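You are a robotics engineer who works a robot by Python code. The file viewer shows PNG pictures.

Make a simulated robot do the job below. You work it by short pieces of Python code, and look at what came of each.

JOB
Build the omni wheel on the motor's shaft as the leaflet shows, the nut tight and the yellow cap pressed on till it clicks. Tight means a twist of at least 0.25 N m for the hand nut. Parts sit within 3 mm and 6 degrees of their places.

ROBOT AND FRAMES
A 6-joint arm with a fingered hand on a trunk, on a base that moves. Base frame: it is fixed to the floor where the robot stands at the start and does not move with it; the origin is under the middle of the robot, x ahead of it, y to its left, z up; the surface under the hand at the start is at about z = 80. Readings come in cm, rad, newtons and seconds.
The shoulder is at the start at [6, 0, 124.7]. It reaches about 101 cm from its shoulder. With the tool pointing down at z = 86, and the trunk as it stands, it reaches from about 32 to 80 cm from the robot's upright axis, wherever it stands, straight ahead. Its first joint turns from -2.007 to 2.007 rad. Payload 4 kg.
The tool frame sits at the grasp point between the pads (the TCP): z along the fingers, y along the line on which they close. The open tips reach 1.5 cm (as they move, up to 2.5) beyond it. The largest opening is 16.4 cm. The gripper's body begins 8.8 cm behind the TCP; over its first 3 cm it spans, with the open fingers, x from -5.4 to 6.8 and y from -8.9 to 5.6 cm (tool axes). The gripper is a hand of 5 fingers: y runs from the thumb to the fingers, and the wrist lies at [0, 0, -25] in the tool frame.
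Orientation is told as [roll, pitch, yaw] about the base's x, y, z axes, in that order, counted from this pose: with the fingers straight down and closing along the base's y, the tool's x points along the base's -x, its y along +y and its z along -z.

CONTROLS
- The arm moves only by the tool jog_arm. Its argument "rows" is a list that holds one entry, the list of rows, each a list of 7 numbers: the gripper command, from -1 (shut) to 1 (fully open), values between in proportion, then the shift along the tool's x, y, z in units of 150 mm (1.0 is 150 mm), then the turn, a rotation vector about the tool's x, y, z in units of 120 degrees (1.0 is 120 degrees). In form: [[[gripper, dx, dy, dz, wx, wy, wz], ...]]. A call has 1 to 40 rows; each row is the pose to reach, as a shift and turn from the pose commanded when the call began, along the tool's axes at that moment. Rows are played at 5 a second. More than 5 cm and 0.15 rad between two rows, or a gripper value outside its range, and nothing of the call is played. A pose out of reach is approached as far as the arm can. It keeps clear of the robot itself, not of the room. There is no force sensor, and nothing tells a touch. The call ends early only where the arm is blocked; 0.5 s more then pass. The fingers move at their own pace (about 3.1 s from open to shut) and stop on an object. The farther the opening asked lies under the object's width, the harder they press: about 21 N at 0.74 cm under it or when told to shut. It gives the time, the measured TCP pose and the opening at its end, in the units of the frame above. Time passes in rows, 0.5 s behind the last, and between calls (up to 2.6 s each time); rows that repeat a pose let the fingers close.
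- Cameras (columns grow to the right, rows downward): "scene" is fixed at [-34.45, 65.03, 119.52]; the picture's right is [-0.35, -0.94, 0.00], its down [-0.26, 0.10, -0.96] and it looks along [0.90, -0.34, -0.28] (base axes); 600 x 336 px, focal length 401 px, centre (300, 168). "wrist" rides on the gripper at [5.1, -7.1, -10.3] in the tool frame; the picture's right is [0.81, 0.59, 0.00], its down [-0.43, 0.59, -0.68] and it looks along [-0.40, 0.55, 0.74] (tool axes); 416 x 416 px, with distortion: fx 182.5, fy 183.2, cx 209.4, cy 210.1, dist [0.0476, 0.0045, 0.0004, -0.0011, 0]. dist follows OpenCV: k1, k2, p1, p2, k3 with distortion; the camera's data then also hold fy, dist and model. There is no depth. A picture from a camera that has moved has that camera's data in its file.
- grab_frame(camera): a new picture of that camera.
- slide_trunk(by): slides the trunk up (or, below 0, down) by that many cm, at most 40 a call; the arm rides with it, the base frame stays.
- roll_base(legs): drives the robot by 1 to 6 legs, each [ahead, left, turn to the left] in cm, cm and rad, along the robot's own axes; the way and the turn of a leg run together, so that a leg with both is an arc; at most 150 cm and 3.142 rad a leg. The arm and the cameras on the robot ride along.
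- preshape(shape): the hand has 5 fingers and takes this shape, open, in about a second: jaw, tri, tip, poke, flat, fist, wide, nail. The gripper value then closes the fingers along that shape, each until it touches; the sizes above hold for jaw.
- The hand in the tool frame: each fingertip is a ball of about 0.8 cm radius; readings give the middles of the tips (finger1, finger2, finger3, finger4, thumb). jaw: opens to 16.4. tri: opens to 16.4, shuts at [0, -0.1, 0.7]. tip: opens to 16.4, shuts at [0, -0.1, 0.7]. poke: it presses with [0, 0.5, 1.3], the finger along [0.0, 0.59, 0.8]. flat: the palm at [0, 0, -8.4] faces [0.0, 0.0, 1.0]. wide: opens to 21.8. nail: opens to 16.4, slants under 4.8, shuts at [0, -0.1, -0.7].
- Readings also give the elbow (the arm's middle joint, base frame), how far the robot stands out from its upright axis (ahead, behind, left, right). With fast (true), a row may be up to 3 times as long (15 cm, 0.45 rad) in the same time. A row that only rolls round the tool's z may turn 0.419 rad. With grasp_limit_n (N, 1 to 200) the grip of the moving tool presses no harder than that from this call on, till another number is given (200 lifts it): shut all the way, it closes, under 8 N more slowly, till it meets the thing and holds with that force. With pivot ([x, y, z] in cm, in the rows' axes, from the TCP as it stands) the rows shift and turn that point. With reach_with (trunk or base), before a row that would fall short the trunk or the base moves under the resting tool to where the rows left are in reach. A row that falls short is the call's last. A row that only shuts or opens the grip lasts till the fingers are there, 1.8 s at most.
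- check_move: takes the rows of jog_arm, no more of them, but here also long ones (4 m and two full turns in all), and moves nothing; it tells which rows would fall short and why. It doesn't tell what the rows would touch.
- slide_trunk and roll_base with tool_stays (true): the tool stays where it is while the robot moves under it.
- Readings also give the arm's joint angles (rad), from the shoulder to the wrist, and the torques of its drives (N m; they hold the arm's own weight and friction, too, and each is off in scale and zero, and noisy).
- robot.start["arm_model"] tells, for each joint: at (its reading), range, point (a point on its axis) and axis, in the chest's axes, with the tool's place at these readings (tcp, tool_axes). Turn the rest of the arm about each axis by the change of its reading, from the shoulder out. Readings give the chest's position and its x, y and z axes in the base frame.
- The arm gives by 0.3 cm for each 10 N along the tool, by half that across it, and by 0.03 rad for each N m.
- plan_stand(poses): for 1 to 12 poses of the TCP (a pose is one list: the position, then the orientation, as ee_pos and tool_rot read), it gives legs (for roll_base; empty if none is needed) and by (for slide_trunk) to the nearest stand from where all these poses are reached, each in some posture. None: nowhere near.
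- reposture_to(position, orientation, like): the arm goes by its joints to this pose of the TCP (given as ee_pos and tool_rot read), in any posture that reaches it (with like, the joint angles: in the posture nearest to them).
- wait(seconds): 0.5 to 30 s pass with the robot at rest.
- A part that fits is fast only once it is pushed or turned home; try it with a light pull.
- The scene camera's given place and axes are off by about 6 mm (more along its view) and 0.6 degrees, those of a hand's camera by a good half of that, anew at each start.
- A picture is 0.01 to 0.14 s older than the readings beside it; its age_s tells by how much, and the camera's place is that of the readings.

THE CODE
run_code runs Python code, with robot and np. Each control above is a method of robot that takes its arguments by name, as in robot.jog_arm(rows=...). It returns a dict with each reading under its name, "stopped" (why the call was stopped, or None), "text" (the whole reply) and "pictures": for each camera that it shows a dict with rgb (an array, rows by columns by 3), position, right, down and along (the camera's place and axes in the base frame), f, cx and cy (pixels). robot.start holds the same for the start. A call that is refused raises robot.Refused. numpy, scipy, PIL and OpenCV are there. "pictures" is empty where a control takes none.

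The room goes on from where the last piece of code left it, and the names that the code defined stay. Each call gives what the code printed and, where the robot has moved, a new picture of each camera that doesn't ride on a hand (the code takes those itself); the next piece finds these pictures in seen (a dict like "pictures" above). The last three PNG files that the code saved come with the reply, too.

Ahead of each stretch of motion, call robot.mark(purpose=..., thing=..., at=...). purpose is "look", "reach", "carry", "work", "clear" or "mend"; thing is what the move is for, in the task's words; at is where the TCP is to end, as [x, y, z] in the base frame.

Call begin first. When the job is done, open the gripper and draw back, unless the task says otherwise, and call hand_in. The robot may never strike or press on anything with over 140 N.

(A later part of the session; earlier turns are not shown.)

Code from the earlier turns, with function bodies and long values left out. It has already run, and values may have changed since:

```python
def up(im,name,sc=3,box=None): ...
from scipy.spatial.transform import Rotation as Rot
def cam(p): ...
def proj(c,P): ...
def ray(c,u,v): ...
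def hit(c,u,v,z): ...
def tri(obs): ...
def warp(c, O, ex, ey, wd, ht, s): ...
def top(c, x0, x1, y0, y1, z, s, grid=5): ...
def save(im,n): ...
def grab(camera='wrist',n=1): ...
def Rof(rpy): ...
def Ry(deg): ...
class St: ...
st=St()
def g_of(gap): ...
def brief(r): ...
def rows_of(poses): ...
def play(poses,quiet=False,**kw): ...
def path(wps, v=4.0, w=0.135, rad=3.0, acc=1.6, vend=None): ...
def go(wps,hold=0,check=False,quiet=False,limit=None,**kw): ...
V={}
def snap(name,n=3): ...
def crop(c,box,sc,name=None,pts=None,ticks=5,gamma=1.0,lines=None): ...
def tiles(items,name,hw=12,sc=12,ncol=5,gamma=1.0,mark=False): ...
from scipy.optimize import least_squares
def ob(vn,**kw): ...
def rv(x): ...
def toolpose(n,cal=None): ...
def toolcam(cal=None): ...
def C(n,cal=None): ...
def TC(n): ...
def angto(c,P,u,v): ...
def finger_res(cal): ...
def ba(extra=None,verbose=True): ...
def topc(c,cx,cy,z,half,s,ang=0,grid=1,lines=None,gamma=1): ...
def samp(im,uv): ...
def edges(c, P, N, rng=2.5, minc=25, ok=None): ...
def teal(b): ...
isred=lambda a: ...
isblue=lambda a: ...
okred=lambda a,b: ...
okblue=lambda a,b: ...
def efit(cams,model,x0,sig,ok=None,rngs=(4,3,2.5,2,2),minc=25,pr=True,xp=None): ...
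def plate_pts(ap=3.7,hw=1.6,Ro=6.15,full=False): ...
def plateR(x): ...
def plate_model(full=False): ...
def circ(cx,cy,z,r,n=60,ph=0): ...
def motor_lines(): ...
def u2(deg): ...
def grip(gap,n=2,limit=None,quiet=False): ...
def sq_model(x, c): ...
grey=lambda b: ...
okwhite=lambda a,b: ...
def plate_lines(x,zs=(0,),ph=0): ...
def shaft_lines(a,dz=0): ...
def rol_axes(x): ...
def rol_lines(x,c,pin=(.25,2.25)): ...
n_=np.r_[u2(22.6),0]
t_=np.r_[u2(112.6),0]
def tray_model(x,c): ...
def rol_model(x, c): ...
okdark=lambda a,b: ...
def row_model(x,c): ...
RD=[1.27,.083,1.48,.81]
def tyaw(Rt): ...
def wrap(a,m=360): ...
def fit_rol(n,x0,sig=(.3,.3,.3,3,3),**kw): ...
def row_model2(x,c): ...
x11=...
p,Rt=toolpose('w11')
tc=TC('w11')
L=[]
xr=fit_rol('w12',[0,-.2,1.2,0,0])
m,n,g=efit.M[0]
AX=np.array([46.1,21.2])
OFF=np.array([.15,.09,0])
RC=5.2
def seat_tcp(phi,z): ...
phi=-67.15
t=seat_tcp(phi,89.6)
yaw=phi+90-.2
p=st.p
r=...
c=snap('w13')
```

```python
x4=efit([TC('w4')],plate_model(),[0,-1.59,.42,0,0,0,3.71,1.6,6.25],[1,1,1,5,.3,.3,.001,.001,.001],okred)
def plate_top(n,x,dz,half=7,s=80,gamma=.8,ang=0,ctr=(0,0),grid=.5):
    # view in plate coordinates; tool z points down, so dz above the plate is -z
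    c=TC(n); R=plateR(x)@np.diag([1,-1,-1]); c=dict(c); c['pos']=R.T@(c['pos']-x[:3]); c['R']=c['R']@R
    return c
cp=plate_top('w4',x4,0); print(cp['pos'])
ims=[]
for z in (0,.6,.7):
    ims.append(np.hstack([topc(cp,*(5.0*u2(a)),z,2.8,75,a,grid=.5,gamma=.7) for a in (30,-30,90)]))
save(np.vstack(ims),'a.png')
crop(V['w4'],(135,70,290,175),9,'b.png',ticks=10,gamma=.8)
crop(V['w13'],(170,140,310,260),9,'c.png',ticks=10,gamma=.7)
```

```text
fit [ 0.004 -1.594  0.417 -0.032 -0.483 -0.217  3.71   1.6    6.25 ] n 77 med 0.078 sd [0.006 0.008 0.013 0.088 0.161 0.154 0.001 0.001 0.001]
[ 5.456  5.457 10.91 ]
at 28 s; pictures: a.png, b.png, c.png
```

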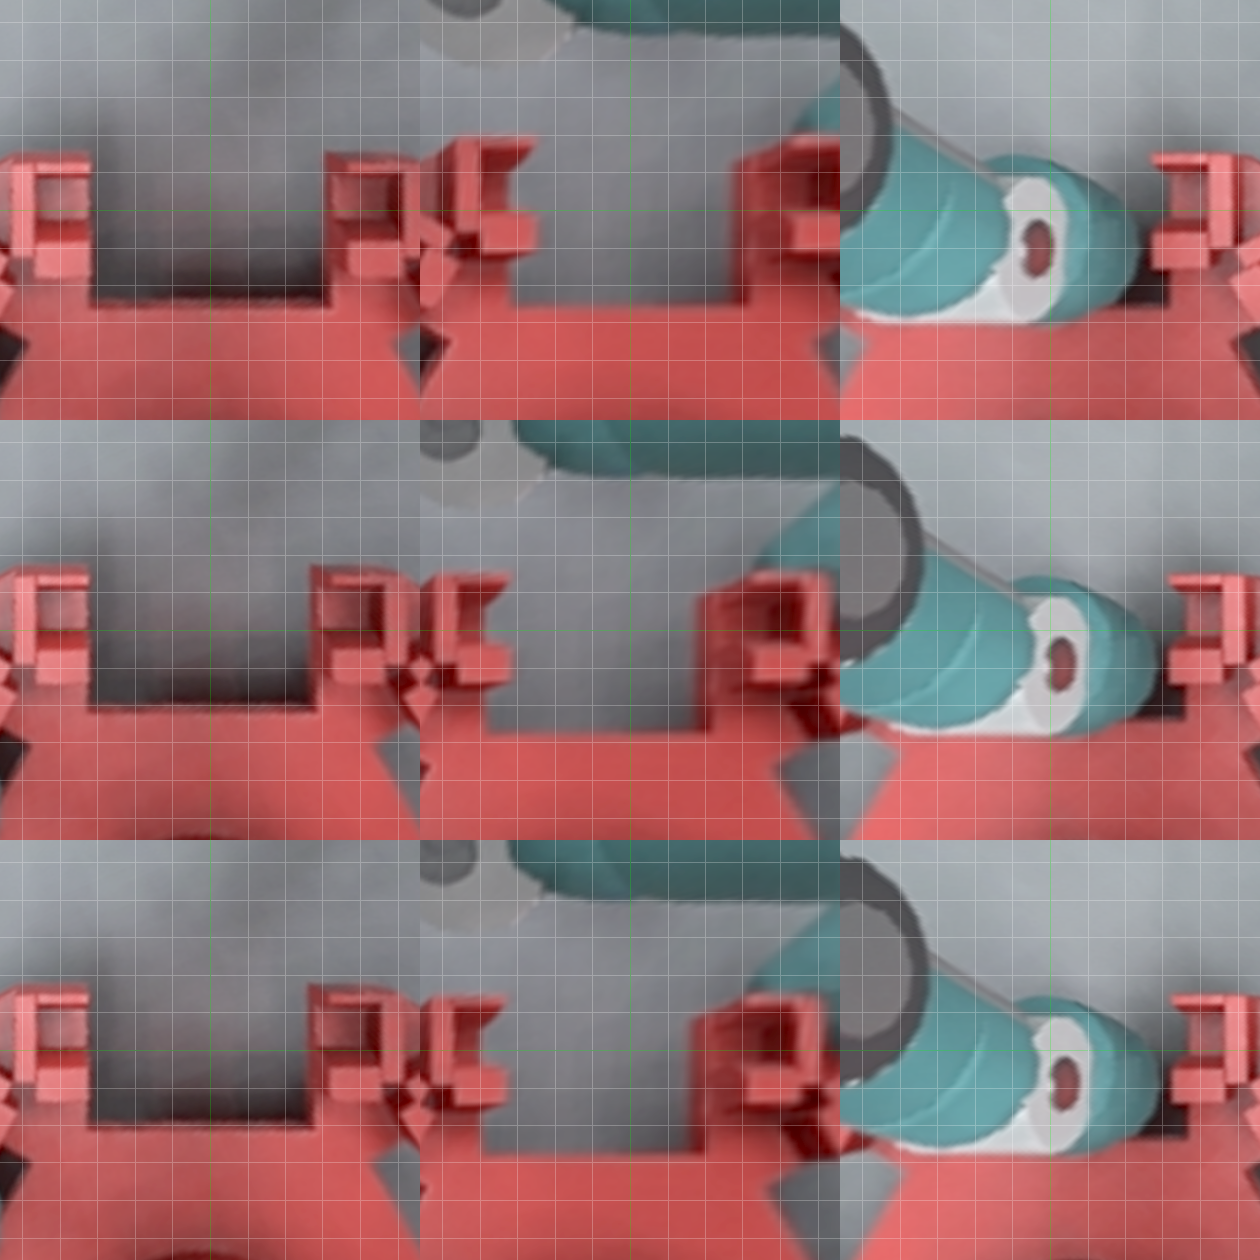

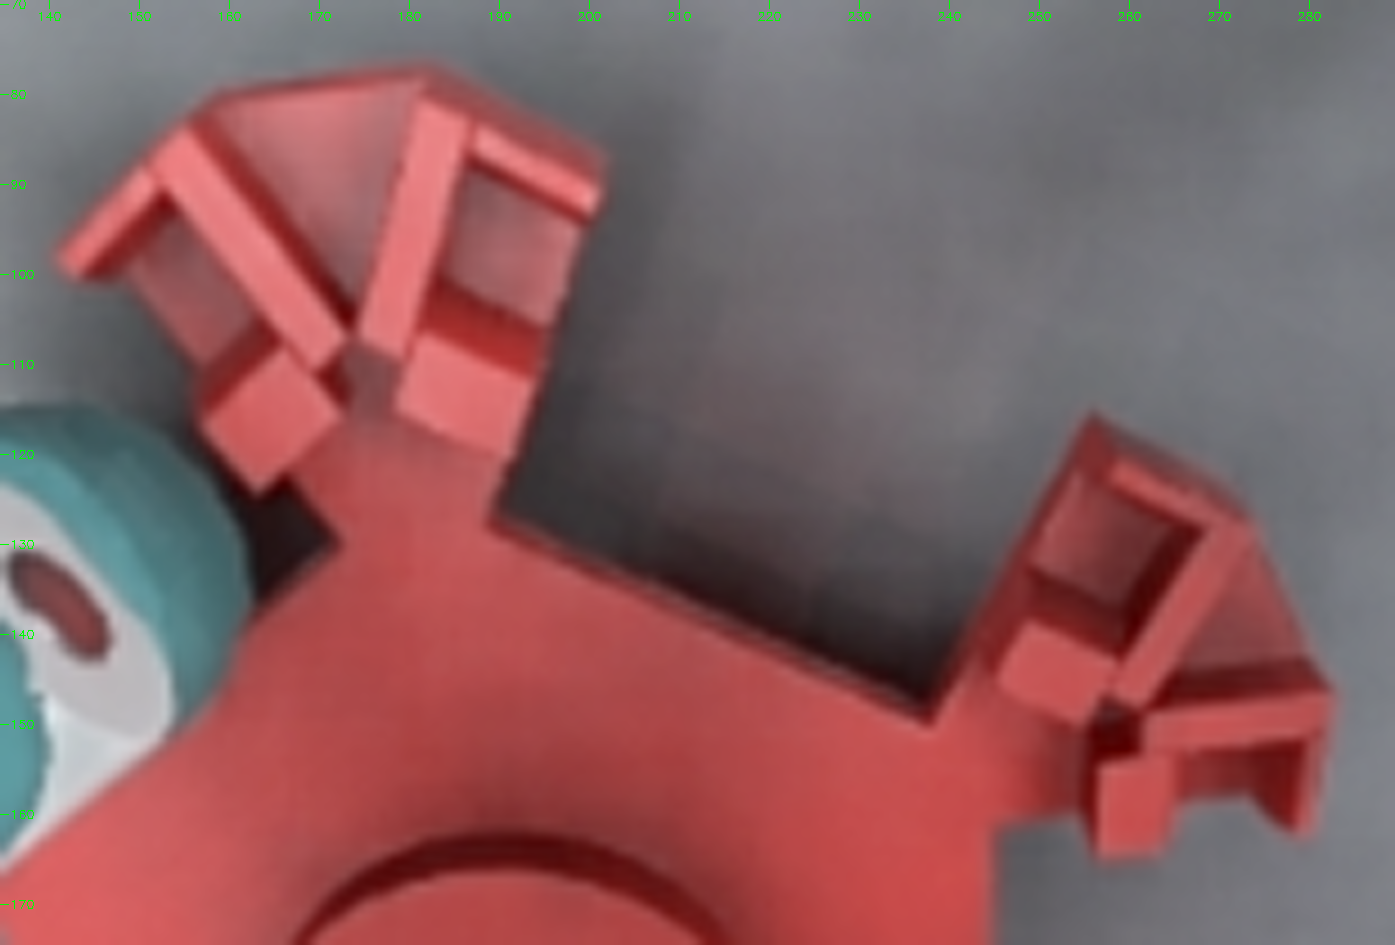

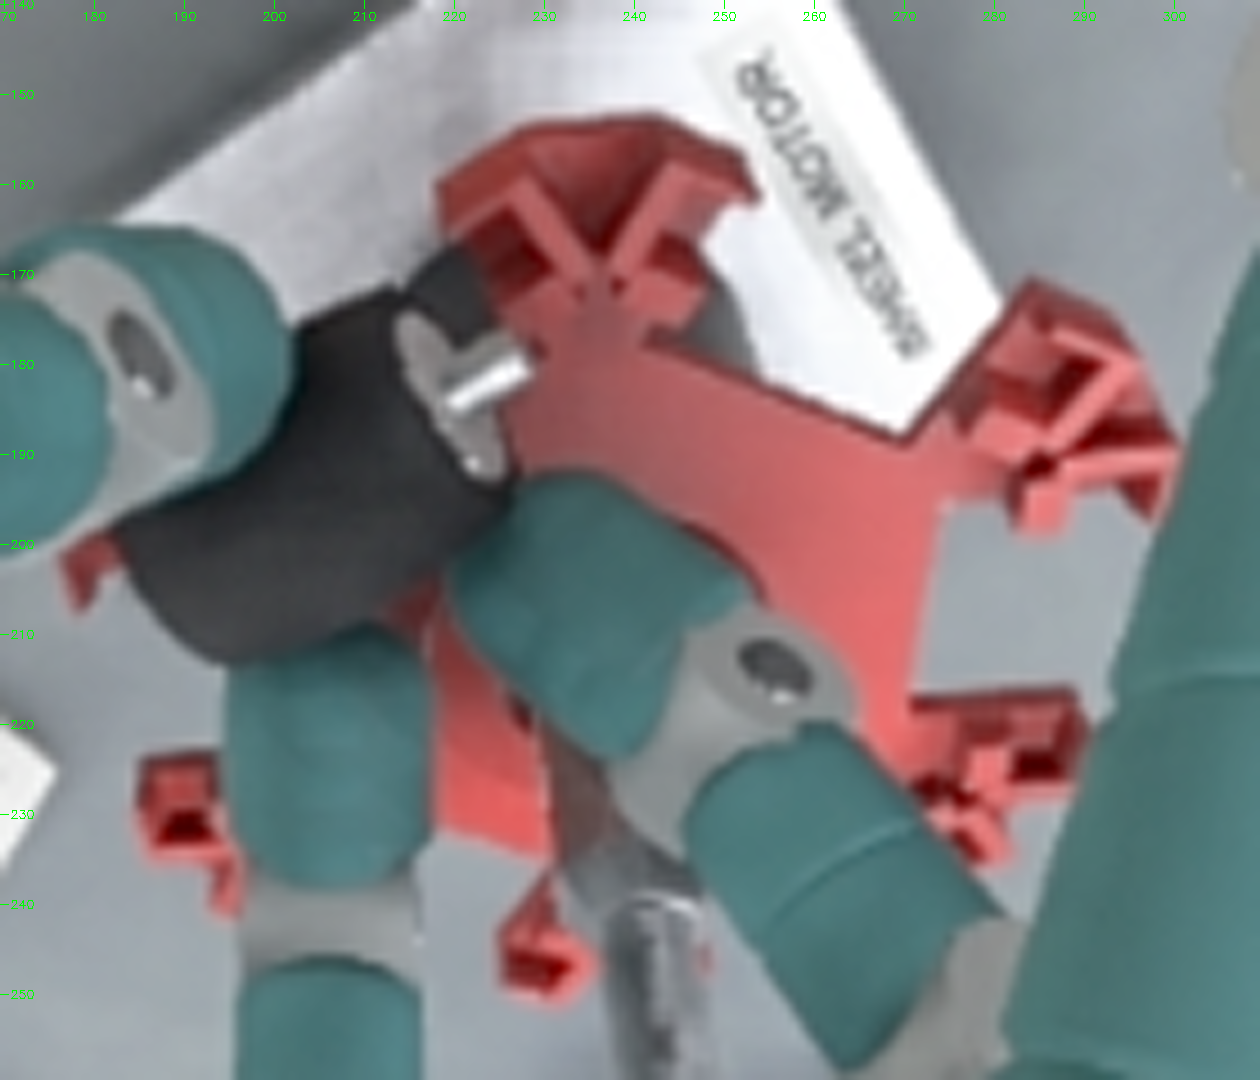

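```python
from scipy.spatial import ConvexHull
def prism(poly,z0,z1):
    poly=np.array(poly,float); n=len(poly); Vv=np.r_[np.c_[poly,[z0]*n],np.c_[poly,[z1]*n]]
    E=[(Vv[i+k],Vv[(i+1)%n+k]) for i in range(n) for k in (0,n)]+[(Vv[i],Vv[i+n]) for i in range(n)]
    return dict(eq=np.unique(np.round(ConvexHull(Vv).equations,6),axis=0),E=E)
def hub_parts(H=.62,ro=5.76,ap=3.72,hw=1.59,te=2.6,walls=True):
    parts=[prism([ap/np.cos(np.pi/6)*u2(60*k) for k in range(6)],-.3,0)]
    for k in range(6):
        n=u2(30+60*k);t=u2(120+60*k); n2=u2(90+60*k);t2=u2(180+60*k)
        parts.append(prism([n*ap+t*hw,n*ro+t*hw,n*ro+t*te,n2*ro-t2*te,n2*ro-t2*hw,n2*ap-t2*hw],-.3,0))
        if walls:
          for sg in (-1,1):
            for r0,r1,t0,t1 in ((4.3,4.77,hw,2.3),(5.6,ro,hw,2.3),(4.55,ro,2.3,te)):
                parts.append(prism([n*r0+t*t0*sg,n*r1+t*t0*sg,n*r1+t*t1*sg,n*r0+t*t1*sg],0,H))
    return parts
def rayhit(parts,o,D):
    best=np.full(len(D),np.inf)
    for p in parts:
        eq=p['eq']; den=D@eq[:,:3].T; num=-(eq[:,:3]@o+eq[:,3])
        with np.errstate(divide='ignore',invalid='ignore'): tt=num/den
        t0=np.where(den<0,tt,-np.inf).max(1); t1=np.where(den>0,tt,np.inf).min(1)
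        best=np.where((t0<t1)&(t1>0),np.minimum(best,t0),best)
    return best
def sil_points(parts,o,step=.14):
    P=[];T=[]
    for p in parts:
        for a,b in p['E']:
            L=np.linalg.norm(b-a); m=max(1,int(L/step))
            for q in (np.arange(m)+.5)/m: P.append(a+(b-a)*q); T.append((b-a)/L)
    P=np.array(P);T=np.array(T); D=P-o; N=np.cross(D,T); nn=np.linalg.norm(N,axis=1,keepdims=True); N/=nn; dist=np.linalg.norm(D,axis=1,keepdims=True)
    h={s:np.isfinite(rayhit(parts,o,D+N*dist*s/183)) for s in (-1.6,-.1,.1,1.2,2.4,1.6,-1.2,-2.4)}
    a=h[-1.6]&h[-.1]&~h[.1]&~h[1.2]&~h[2.4]; b=h[1.6]&h[.1]&~h[-.1]&~h[-1.2]&~h[-2.4]
    k=(a|b)&(nn[:,0]/dist[:,0]>.3)
    return P[k],(N*np.where(a,1,-1)[:,None])[k],T[k]
HUB=hub_parts()
def sedges(c,P,N,T,rng,col):
    uv=proj(c,P); t=proj(c,P+.02*T)-uv; t/=np.linalg.norm(t,axis=1,keepdims=True)
    n=np.stack([t[:,1],-t[:,0]],1); n*=np.sign(np.sum(n*(proj(c,P+.02*N)-uv),1))[:,None]
    s=np.arange(-rng,rng+.01,.125); pr=samp(c['rgb'],uv[:,None]+s[None,:,None]*n[:,None])
    a=pr[:,:3].mean(1); b=pr[:,-3:].mean(1)
    if col=='red': F=pr[...,1]-.27*pr[...,0]; ins=(a[:,0]>1.6*a[:,1])&(a[:,0]>55)
    else: F=pr[...,0]-.22*pr[...,2]; ins=(a[:,2]>1.9*a[:,0])&(a[:,2]>70)&(a[:,2]>1.3*a[:,1])
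    fa=F[:,:3].mean(1); fb=F[:,-3:].mean(1); good=ins&(fb-fa>28)&~teal(b)&(np.ptp(b,axis=1)<32)
    al=(F-fa[:,None])/np.maximum(fb-fa,1)[:,None]; off=np.zeros(len(P))
    for i in range(len(P)):
        k=np.where((al[i,:-1]<.5)&(al[i,1:]>=.5))[0]
        if len(k)==0: good[i]=False; continue
        k=k[0]; off[i]=s[k]+(.5-al[i,k])/(al[i,k+1]-al[i,k])*.125
    return uv+off[:,None]*n,n,good
def sfit(c,parts,x0,sig,col='red',flip=False,rngs=(4,3,2.2,2),pr=True):
    # x: x,y,z(top face),angle,tiltx,tilty,edge bias px
    x=np.r_[x0[:6],0.]; xp=x.copy(); sig=np.r_[sig,.3]; Fm=np.diag([1,-1,-1]) if flip else np.eye(3)
    R=plateR(x)@Fm; P,N,T=sil_points(parts,R.T@(c['pos']-x[:3]))
    for rg in rngs:
        R=plateR(x)@Fm; m,n,g=sedges(c,P@R.T+x[:3],N@R.T,T@R.T,rg,col)
        f=lambda x:np.r_[(np.sum((proj(c,P[g]@(plateR(x)@Fm).T+x[:3])-m[g])*n[g],1)+x[6])/.3,(x-xp)/sig]
        s=least_squares(f,x,loss='cauchy',f_scale=1.5,x_scale=sig); x=s.x
    if pr: print('sfit',x,'n',g.sum(),'med',round(float(np.median(np.abs(s.fun[:-7]))*.3),3),'sd',np.sqrt(np.diag(np.linalg.pinv(s.jac.T@s.jac)))[:6])
    sfit.m=m[g]; sfit.p=proj(c,P[g]@(plateR(x)@Fm).T+x[:3])
    return x
def part_lines(parts,x,c,flip=False,top=True):
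    R=plateR(x)@(np.diag([1,-1,-1]) if flip else np.eye(3)); L=[]
    for p in parts:
        zt=max(a[2] for a,b in p['E'])
        for a,b in p['E']:
            if a[2]==zt and b[2]==zt: L.append(proj(c,np.array([a,b])@R.T+x[:3]))
    return L
for n in ('w3','w4','w5','w8','w9'): x=sfit(TC(n),HUB,[0,-1.5,.42,0,0,0],[1,1,1,5,3,3],flip=True)
crop(V['w9'],(120,70,290,250),7,'a.png',ticks=10,lines=part_lines(HUB,x,TC('w9'),True),gamma=.8)
x=sfit(C('w13'),HUB,[*AX,86.1,22.85,0,0],[1,1,1,5,.3,.3])
crop(V['w13'],(170,140,310,260),9,'b.png',ticks=10,lines=part_lines(HUB,x,C('w13')),pts=sfit.m,gamma=.7)
```

```text
sfit [-0.045 -1.365  0.464  0.14  -0.127 -0.17  -0.258] n 343 med 0.173 sd [0.003 0.004 0.007 0.044 0.076 0.088]
sfit [ 0.002 -1.605  0.387 -0.154 -0.249  0.157 -0.275] n 329 med 0.179 sd [0.003 0.004 0.007 0.041 0.083 0.085]
sfit [-0.007 -1.614  0.403  0.144 -0.433 -0.134 -0.385] n 380 med 0.127 sd [0.002 0.003 0.006 0.031 0.073 0.068]
sfit [ 0.004 -1.648  0.368  0.124 -0.178 -0.102 -0.287] n 355 med 0.149 sd [0.003 0.003 0.006 0.034 0.073 0.065]
sfit [ 0.008 -1.66   0.354  0.304  0.222 -0.028 -0.28 ] n 399 med 0.156 sd [0.002 0.002 0.005 0.032 0.069 0.064]
sfit [46.106 21.052 86.118 22.675 -0.097  0.168 -0.173] n 251 med 0.139 sd [0.004 0.012 0.014 0.065 0.099 0.102]
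at 28 s; pictures: a.png, b.png
```

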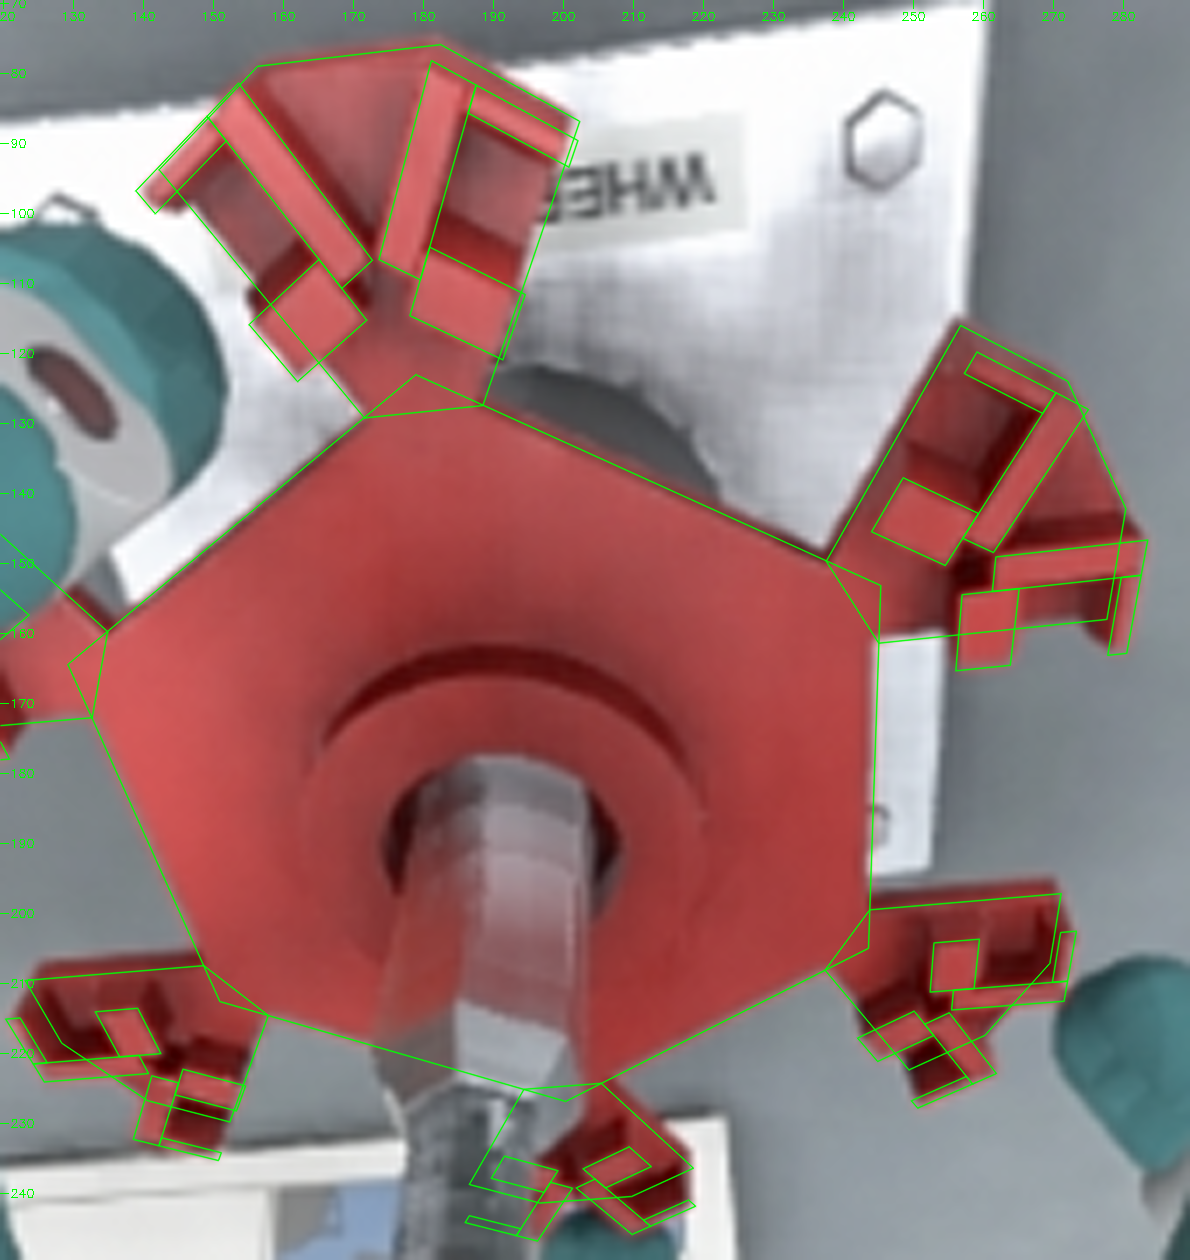

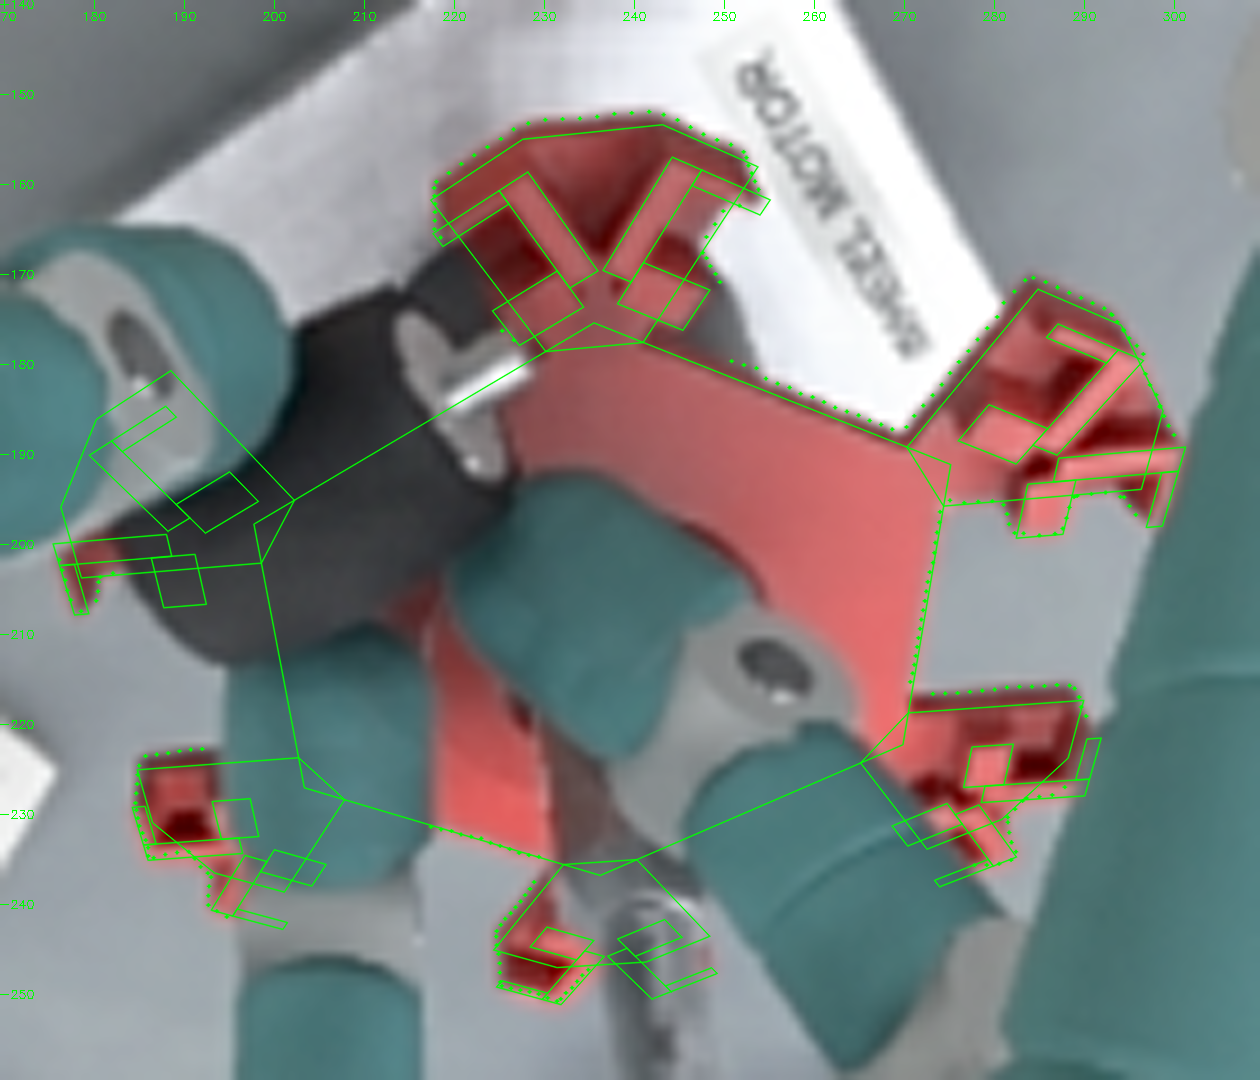

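```python
RD=[1.26,.08,1.47,.80]
okrol=lambda a,b:(a.max(1)<100)&(np.ptp(a,axis=1)<14)&~((b[:,1]-b[:,0]>9)&(b[:,1]>b[:,2]-10)&(b[:,1]>1.25*b[:,0]))&(b.max(1)>a.max(1)+25)
def rol_model3(x,c):
    a,b,e=rol_axes(x); P=[];N=[];T=[]; r0,k,hl,rm=RD
    for s in np.linspace(-1.35,1.35,25):
        r=r0-k*s*s; dr=-2*k*s; Q=x[:3]+a*s; d=c['pos']-Q
        db,de=d@b,d@e; m=np.hypot(db,de); ph=np.arctan2(de,db); al=np.arccos(np.clip((r+dr*(d@a))/m,-1,1))
        for sg in (-1,1):
            n=b*np.cos(ph+sg*al)+e*np.sin(ph+sg*al); P.append(Q+r*n);N.append(n);T.append(a+dr*n)
    for sg in (-1,1):
        Q=x[:3]+a*hl*sg; d=c['pos']-Q; ph=np.arctan2(d@e,d@b); r=r0-k*hl*hl; near=(d@a)*sg>0
        for q in np.radians(np.linspace(-95,95,21) if near else [-80,-72,-64,-56,-48,-40,-32,-24,24,32,40,48,56,64,72,80]):
            n=b*np.cos(ph+q)+e*np.sin(ph+q); P.append(Q+(rm if near else r)*n);N.append((-n if near else a*sg+.5*n));T.append(-b*np.sin(ph+q)+e*np.cos(ph+q))
    return np.array(P),np.array(N),np.array(T)
def fit_rol(n,x0=(0,-.15,1.2,0,0),sig=(.3,.2,.08,1.5,2),pr=True):
    return efit([TC(n)],rol_model3,x0[:5],sig,okrol,rngs=(3.5,2.5,2,1.6,1.6),pr=pr)
def show_rol(n,xr,name,extra=[],box=(165,145,265,235),sc=11):
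    m,_,g=efit.M[0]; tc=TC(n); a,b,e=rol_axes(xr); q=np.linspace(0,6.3,40)[:,None]
    L=rol_lines(np.r_[xr,RD],tc,(.25,2.15))+[proj(tc,xr[:3]+a*RD[2]+RD[3]*(np.cos(q)*b+np.sin(q)*e))]
    return crop(V[n],box,sc,name,ticks=10,lines=L+extra,pts=m[g],gamma=.7)
for n in ('w11','w12'): fit_rol(n,sig=(.3,.2,.3,1.5,2))
fit_rol('w13',sig=(.3,.2,.3,1.5,2))
xr=fit_rol('w13'); show_rol('w13',xr,'a.png')
def seat_err(n,xr,xh,phi):
    p,Rt=toolpose(n); P=p+Rt@xr[:3]; a=Rt@rol_axes(xr)[0]
    ph=phi+wrap(xh[3]+30-phi,60); S=xh[:3]+plateR(np.r_[xh[:3],0,xh[4:6]])@np.r_[RC*u2(ph),.27]
    d=S-P; dy=wrap(ph+90-np.degrees(np.arctan2(a[1],a[0])),180)
    print('to go',d,'radial %.3f tangential %.3f dyaw %.2f pitch %.2f'%(d[:2]@u2(ph),d[:2]@u2(ph+90),dy,np.degrees(np.arcsin(a[2]))))
    return d,dy
xh=x; d,dy=seat_err('w13',xr,xh,phi)
```

```text
fit [-0.028 -0.295  1.197  0.168  1.211] n 59 med 0.083 sd [0.028 0.028 0.042 0.463 0.671]
fit [-0.051 -0.144  1.162  0.523  1.247] n 37 med 0.151 sd [0.049 0.055 0.076 0.646 0.99 ]
fit [-0.025 -0.228  1.156  0.648  1.535] n 36 med 0.049 sd [0.036 0.028 0.056 0.769 0.852]
fit [-0.035 -0.221  1.172  0.809  1.718] n 36 med 0.046 sd [0.031 0.025 0.047 0.736 0.805]
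to go [-0.154  0.006 -2.164] radial -0.065 tangential -0.140 dyaw 0.67 pitch -1.70
at 28 s; pictures: a.png
```

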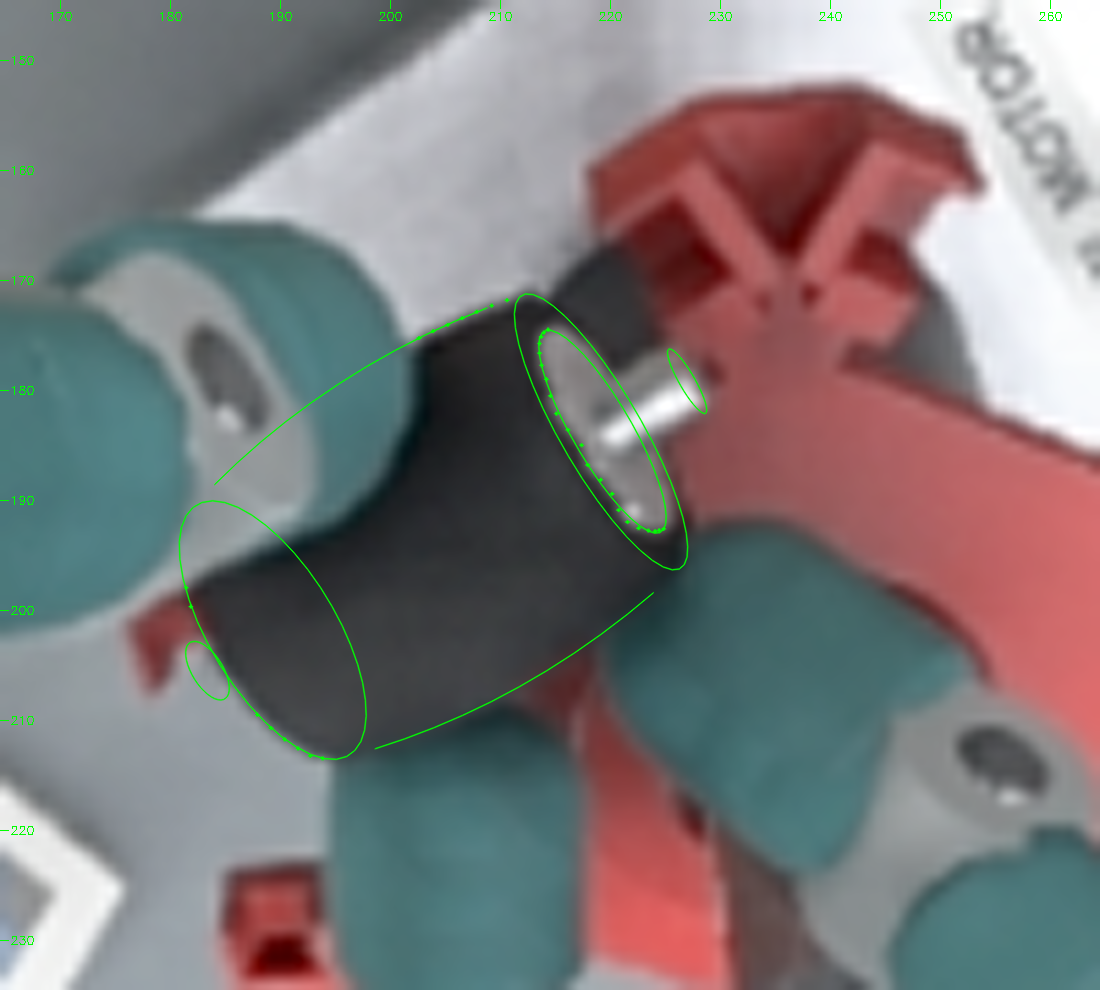

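```python
t=st.p+np.r_[d[:2],-.7]; yaw=st.yaw+.3
r=go([(*t,yaw,1.9)],v=.5,acc=.4)
c=snap('w14')
xh=sfit(C('w14'),HUB,xh,[1,1,1,5,.3,.3]); xr=fit_rol('w14'); d,dy=seat_err('w14',xr,xh,phi)
show_rol('w14',xr,'a.png',part_lines(HUB,xh,C('w14')))
```

```text
t 28.4 stop None pos [47.92, 16.46, 89.16] err [-0.137 -0.182  0.26 ] rot [-0.001, -0.001, 0.396] drot [-0.001 -0.001 -0.005] gap 2.33 q [-0.374, 0.677, 0.0, 2.056, 0.0, 0.407, -1.593] tq [0.0, -18.73, 0.13, -6.27, -0.09, 0.0, -0.03]
sfit [46.092 21.084 86.126 22.607 -0.034  0.148 -0.209] n 245 med 0.149 sd [0.004 0.012 0.012 0.067 0.097 0.094]
fit [-0.016 -0.26   1.15   0.281  1.173] n 35 med 0.072 sd [0.031 0.027 0.049 0.754 0.786]
to go [ 0.082  0.03  -1.562] radial 0.004 tangential 0.087 dyaw 0.14 pitch -1.16
at 28 s; pictures: scene, a.png
```

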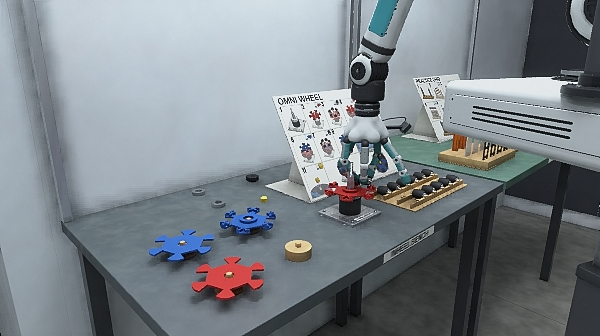

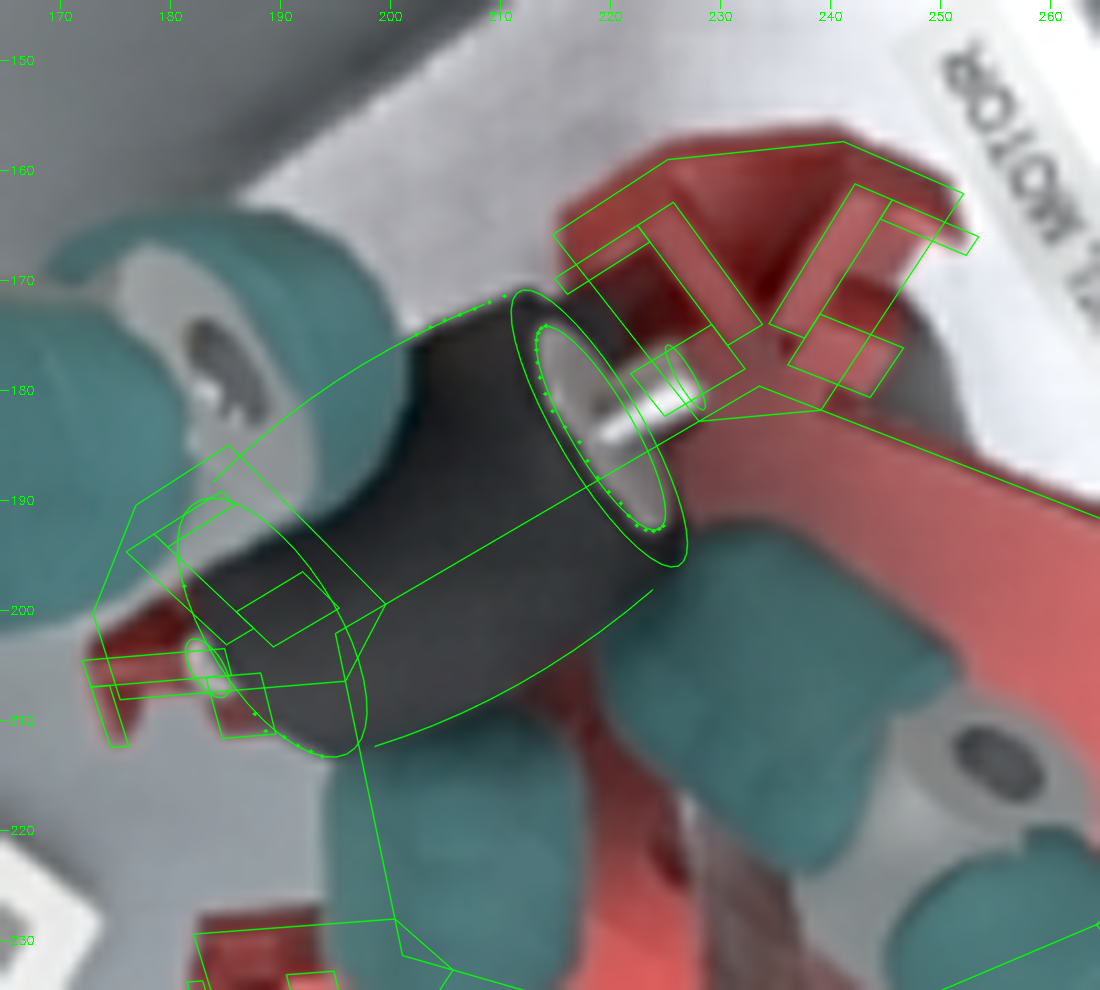

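```python
AM=robot.start['arm_model']; JI=[0,1,3,4,5,6]
Q0=np.array(AM['at'])[JI]; JP=np.array(AM['point'])[JI]; JA=np.array(AM['axis'])[JI]; JA/=np.linalg.norm(JA,axis=1,keepdims=True)
TCP0=np.array(AM['tcp']); TR0=Rot.from_matrix(np.array(AM['tool_axes']).T).as_matrix()
def chest(r): return np.array(r['chest position']),Rot.from_matrix(np.array(r['chest axes']).T).as_matrix()
CH=chest(robot.start)
def fk(q,ch=None):
    ch=ch or CH; p=TCP0.copy(); R=TR0.copy()
    for j in range(5,-1,-1):
        M=rv(JA[j]*(q[j]-Q0[j])); p=JP[j]+M@(p-JP[j]); R=M@R
    return ch[0]+ch[1]@p,ch[1]@R
def jac(q,ch=None):
    p,R=fk(q,ch); J=np.zeros((6,6))
    for j in range(6):
        d=np.zeros(6); d[j]=1e-5; p2,R2=fk(q+d,ch); J[:,j]=np.r_[p2-p,Rot.from_matrix(R2@R.T).as_rotvec()]/1e-5
    return J
def ik(p,R,q,ch=None):
    q=np.array(q,float)
    for i in range(6):
        p1,R1=fk(q,ch); e=np.r_[p-p1,Rot.from_matrix(R@R1.T).as_rotvec()]
        if np.abs(e).max()<1e-5: break
        q+=np.linalg.solve(jac(q,ch),e)
    return q
qp=Q0
for p,R,g,r in st.log:
    q=np.array(r['joint angles'])[JI]; qc=ik(p,R,q)
    print(r['time_s'],'dq cmd',np.round((qc-qp)*1000).astype(int),'err',np.round((q-qc)*1000,1),'fk-ee',fk(q)[0]-r['ee_pos'],r['chest position']); qp=qc
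```

```text
3.6 dq cmd [-320  353    6    0 -360  756] err [  6.1 -10.    7.6   7.1   3.8 -16.7] fk-ee [-0.06  -0.171  0.091] [0.14, 0.24, 124.6]
6.0 dq cmd [-538  301 -206    0  -95  538] err [  3.6 -10.9  12.3   7.1  -2.  -14.1] fk-ee [ 0.064 -0.306  0.284] [0.15, 0.26, 124.69]
7.8 dq cmd [   9  178  -71    0 -107   -1] err [  1.7 -11.1  14.6  12.1  -3.1 -17.1] fk-ee [ 0.022 -0.191  0.408] [0.16, 0.26, 124.69]
9.5 dq cmd [0 0 0 0 0 0] err [  3.7 -11.1  14.6  12.1  -3.1 -17.1] fk-ee [ 0.064 -0.233  0.428] [0.17, 0.27, 124.69]
12.6 dq cmd [ 503 -332  170    0  161 -292] err [  3.6 -12.6  11.2   0.1  -0.2  -9.1] fk-ee [-0.113 -0.17   0.162] [0.2, 0.28, 124.53]
14.3 dq cmd [ -1  83 -20   0 -63   1] err [  2.6 -11.1  13.8   0.1  -5.4  -7.2] fk-ee [-0.088 -0.126  0.289] [0.2, 0.27, 124.53]
15.8 dq cmd [  1  60 -19   0 -41  -1] err [  3.8 -14.1  14.9   0.1  -4.4  -7.3] fk-ee [ 0.096 -0.037  0.288] [0.22, 0.28, 124.53]
17.3 dq cmd [  0  68 -22   0 -46   0] err [  4.1 -10.4  13.3   0.1  -6.6  -7.7] fk-ee [ 0.043 -0.194  0.208] [0.2, 0.27, 124.53]
18.8 dq cmd [0 0 0 0 0 0] err [  4.1 -10.4  13.3   0.1  -6.6  -7.7] fk-ee [ 0.023 -0.194  0.238] [0.21, 0.28, 124.53]
22.1 dq cmd [  396  -118   237     0  -119 -1444] err [ 3.9 -7.3  8.6 -2.8 -1.  -3.5] fk-ee [-0.025 -0.1    0.13 ] [0.17, 0.11, 124.73]
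23.7 dq cmd [ -3 132 -54   0 -77   6] err [  3.3 -13.9   9.8   2.2   3.5  -2.8] fk-ee [0.18  0.027 0.226] [0.14, 0.11, 124.74]
25.0 dq cmd [0 0 0 0 0 0] err [ 2.3 -9.9  9.8 -4.8  1.5  5.2] fk-ee [ 0.055 -0.071  0.137] [0.17, 0.12, 124.73]
27.5 dq cmd [-267 -116 -102    0  219  262] err [  3.5 -10.6   8.    0.1   1.   -4.4] fk-ee [0.074 0.029 0.278] [0.16, 0.31, 124.73]
28.4 dq cmd [ -1  16  -1   0 -15  -4] err [  2.9 -14.4  13.7   0.1  -0.9   1.4] fk-ee [-0.087 -0.046  0.119] [0.15, 0.32, 124.73]
at 28 s; pictures: none, as the robot has not moved
```

```python
t=st.p+np.r_[d[:2]*.9,-1.3]
r=go([(t[0],t[1],st.p[2]-.3,yaw,1.9),(*t,yaw,1.9)],v=.45,acc=.35,vend=.25,rad=.1)
print(r['fingertips'])
c=snap('w15')
xh=sfit(C('w15'),HUB,xh,[1,1,1,5,.3,.3]); xr=fit_rol('w15'); d,dy=seat_err('w15',xr,xh,phi)
show_rol('w15',xr,'a.png',part_lines(HUB,xh,C('w15')))
crop(V['w15'],(165,145,265,235),11,'b.png',gamma=.6)
```

```text
t 29.7 stop None pos [47.98, 16.54, 87.72] err [-0.15 -0.13  0.12] rot [-0.001, -0.001, 0.396] drot [-0.001 -0.001 -0.005] gap 2.38 q [-0.374, 0.714, 0.0, 2.042, 0.0, 0.386, -1.593] tq [-0.39, -18.95, 0.07, -5.51, -0.11, 0.08, 0.01]
[[9.63, -3.15, 0.11], [1.15, 1.54, 0.56], [-1.24, 1.58, 0.63], [-10.01, -3.34, -0.05], [0.03, -2.05, 0.72]]
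sfit [45.959 21.094 86.194 22.847  0.143  0.33  -0.186] n 230 med 0.116 sd [0.003 0.01  0.01  0.059 0.088 0.083]
fit [-0.042 -0.254  1.196  0.869  0.545] n 34 med 0.118 sd [0.026 0.028 0.046 0.686 0.983]
to go [-0.005  0.025 -0.206] radial -0.025 tangential 0.005 dyaw 0.94 pitch -0.57
at 30 s; pictures: scene, a.png, b.png
```

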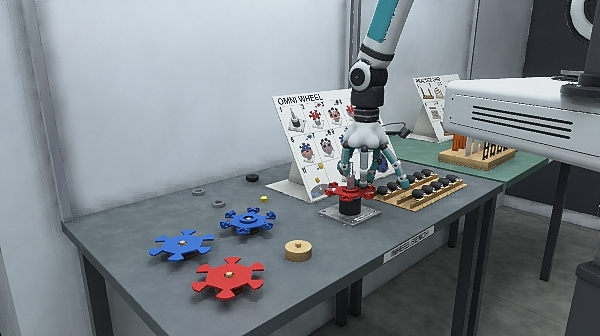

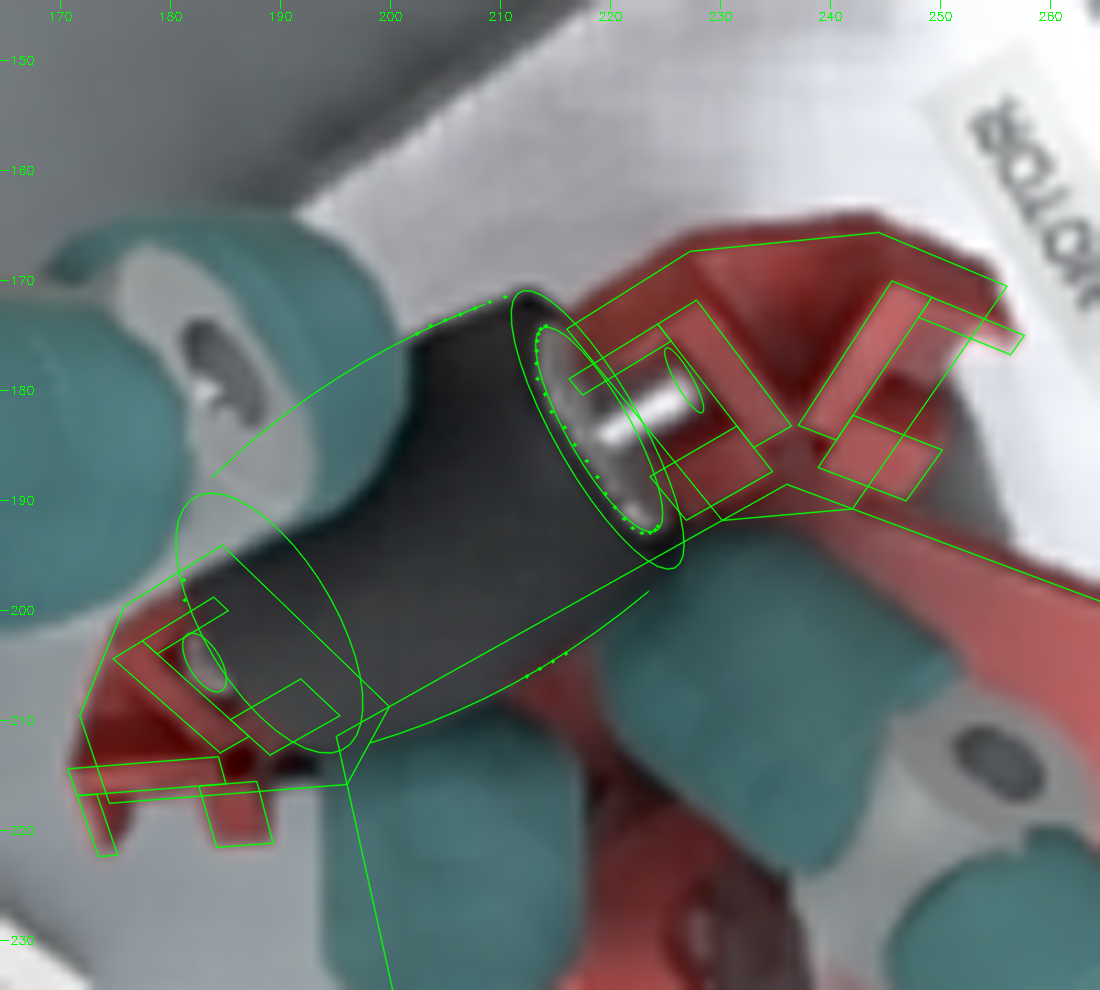

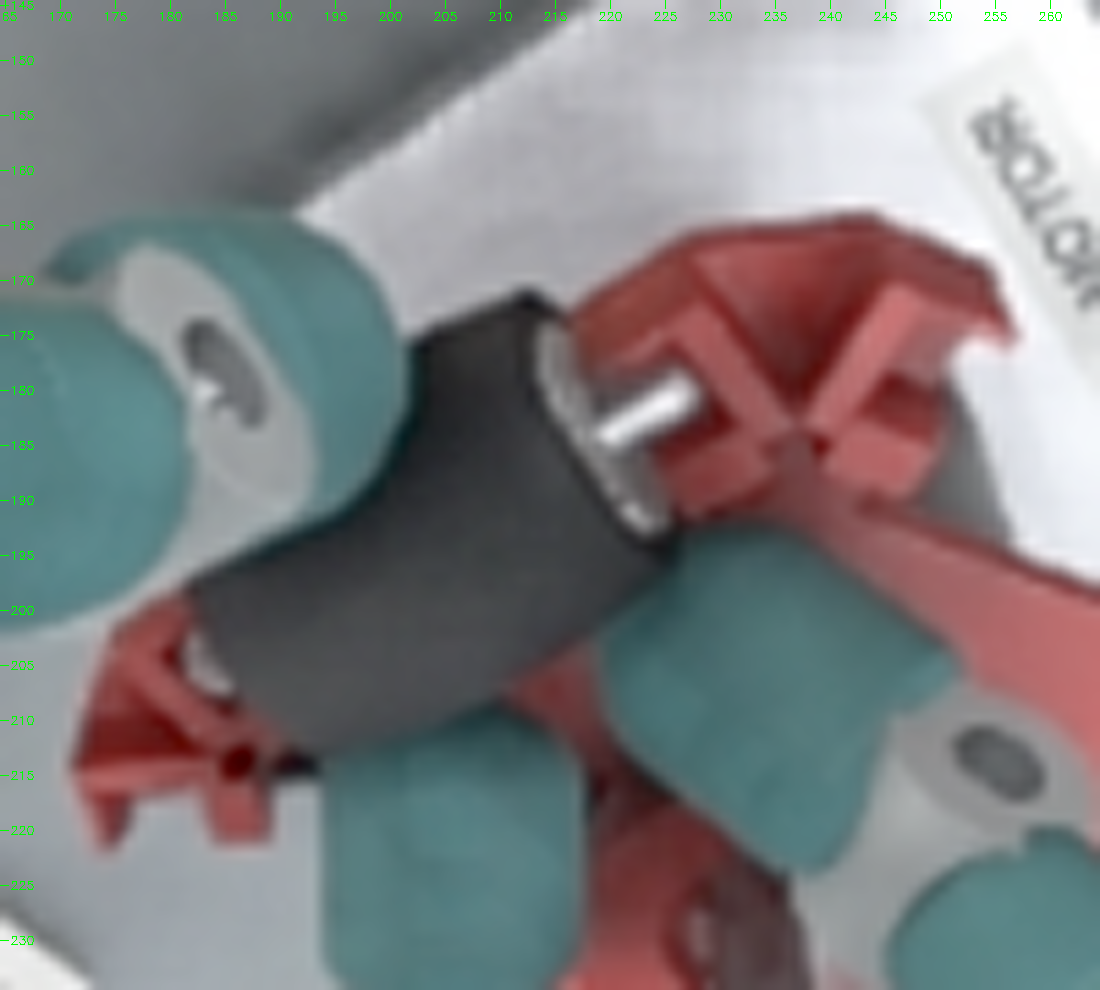

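```python
def hand_pts(gap,spread=11.8):
    rho=gap/2+.8; out=[]
    for a,act in ((-18,0),(54,1),(126,1),(198,0),(270,1)):
        if act: ch=[(4.4,-8),(5.0+.38*rho,-3.6),(3.0+.68*rho+.0,-.8),(rho,.65)] if rho>5 else [(4.4,-8),(4.2+.55*rho,-3.5),(1.7+.9*rho,-.7),(rho,.65)]
        else: ch=[(4.4,-8),(8.3,-4.3),(10.6,-2.1),(spread,-1.0 if spread>11 else .4)]
        for (r0,z0),(r1,z1) in zip(ch[:-1],ch[1:]):
            for q in (.25,.5,.75,1): out.append([*((r0+(r1-r0)*q)*u2(a)),z0+(z1-z0)*q,1.0])
        out[-1][3]=.85
    out+=[[0,0,-12.5,4.2],[5.1,-7.1,-10.8,2.2],[0,0,-18,3.8],[0,0,-25,4.5]]+[[*(3.6*u2(a)),-10.3,2] for a in range(-18,340,36)]
    return np.array(out)
def dcyl(P,c,r,z0,z1):
    a=np.linalg.norm(P[:,:2]-c,axis=1)-r; b=np.maximum(z0-P[:,2],P[:,2]-z1)
    return np.hypot(np.maximum(a,0),np.maximum(b,0))+np.minimum(np.maximum(a,b),0)
def dbox(P,O,A,S):
    q=(P-O)@np.array(A).T; e=np.maximum(-q,q-np.array(S)); return np.linalg.norm(np.maximum(e,0),axis=1)+np.minimum(e.max(1),0)
LU=n_*np.sin(np.radians(29.8))+np.array([0,0,np.cos(np.radians(29.8))]); LN=np.cross(LU,-t_)
WH=dict(top=87.7)
OBST=dict(shaft=lambda P:dcyl(P,AX,.9,80,93.25),wheel=lambda P:dcyl(P,AX,6.45,85,WH['top']),
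  leaflet=lambda P:dbox(P,np.array([55.76,27.33,80.39]),[-t_,LU,LN*np.sign(LN@n_)],[44,30.5,.5]),
  rows=lambda P:dbox(P,np.array([45.6,4.1,80])-2.2*n_+1.3*t_,[n_,-t_,[0,0,1]],[12.4,25.6,3.1]),
  redcover=lambda P:dcyl(P,[25.5,54.7],6.3,80,82.8),bluehub=lambda P:dcyl(P,[46.4,46.2],6.3,80,83),bluecover=lambda P:dcyl(P,[40.2,60.9],6.3,80,82.8))
def clear(Q,held=None,spread=11.8,only=3):
    best={}
    for i,q in enumerate(Q):
        H=hand_pts(q[4],spread)
        if held is not None: H=np.r_[H,held]
        P=H[:,:3]@Ry(q[3]).T+q[:3]
        for k,f in OBST.items():
            best.setdefault(k,[]).append(round(float((f(P)-H[:,3]).min()),1))
    for k,v in best.items():
        if min(v)<only: print(k,v)
TR0_=np.array([45.6,4.12,81.85])
def rolpos(j,i): return TR0_+n_*8*j-t_*4.6*i
P2=rolpos(0,1); yaw2=22.6-180
p=st.p; t=np.r_[P2[:2]+.2*u2(yaw2+90),85.8]+OFF
wps=[(p[0],p[1],90.5,st.yaw,3.3),(48,12,94.5,st.yaw-35,3.3),(47.4,4,93,-95,3.3),(t[0],t[1],88.5,yaw2+5,3.3),(*t,yaw2,3.3)]
st_gap=st.gap; st.gap=3.3; Q=go(wps,check=True,w=.145,rad=[1.5,3,4,2],acc=1.0,vend=1); st.gap=st_gap; clear(Q)
```

```text
27 would fall short: row 27 (row 27: joint 6 at its end (1 is at the shoulder); short by 0.2 cm and 1.955 rad; another posture of the arm reaches the last pose; with reach_with the robot looks for a place from which the rows are in reach)
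fingertips at the last pose, as now bent (base frame): [[55.1, 6.3, 85.7], [49.0, -1.3, 85.2], [46.9, -2.2, 85.2], [36.8, -1.2, 85.9], [46.7, 1.5, 85.1]]
shaft [0.9, 1.0, 1.2, 1.6, 2.3, 3.1, 3.8, 4.5, 5.2, 6.0, 6.8, 7.7, 7.3, 6.2, 5.2, 4.4, 3.9, 4.1, 4.9, 6.3, 7.9, 9.7, 10.8, 10.9, 11.0, 10.8, 10.7]
wheel [-0.9, 0.7, 2.0, 2.8, 3.7, 4.3, 4.7, 5.0, 5.3, 5.6, 5.8, 6.2, 6.5, 6.0, 5.6, 5.3, 5.0, 4.6, 4.2, 3.9, 4.2, 5.2, 6.6, 8.1, 9.1, 9.1, 9.0]
rows [7.0, 8.1, 8.7, 8.9, 9.3, 9.6, 9.7, 9.7, 9.7, 9.5, 9.4, 9.1, 9.0, 8.8, 8.5, 8.3, 7.9, 7.5, 7.1, 6.6, 6.0, 5.4, 4.7, 3.9, 3.0, 1.7, 1.2]
at 30 s; pictures: scene
```

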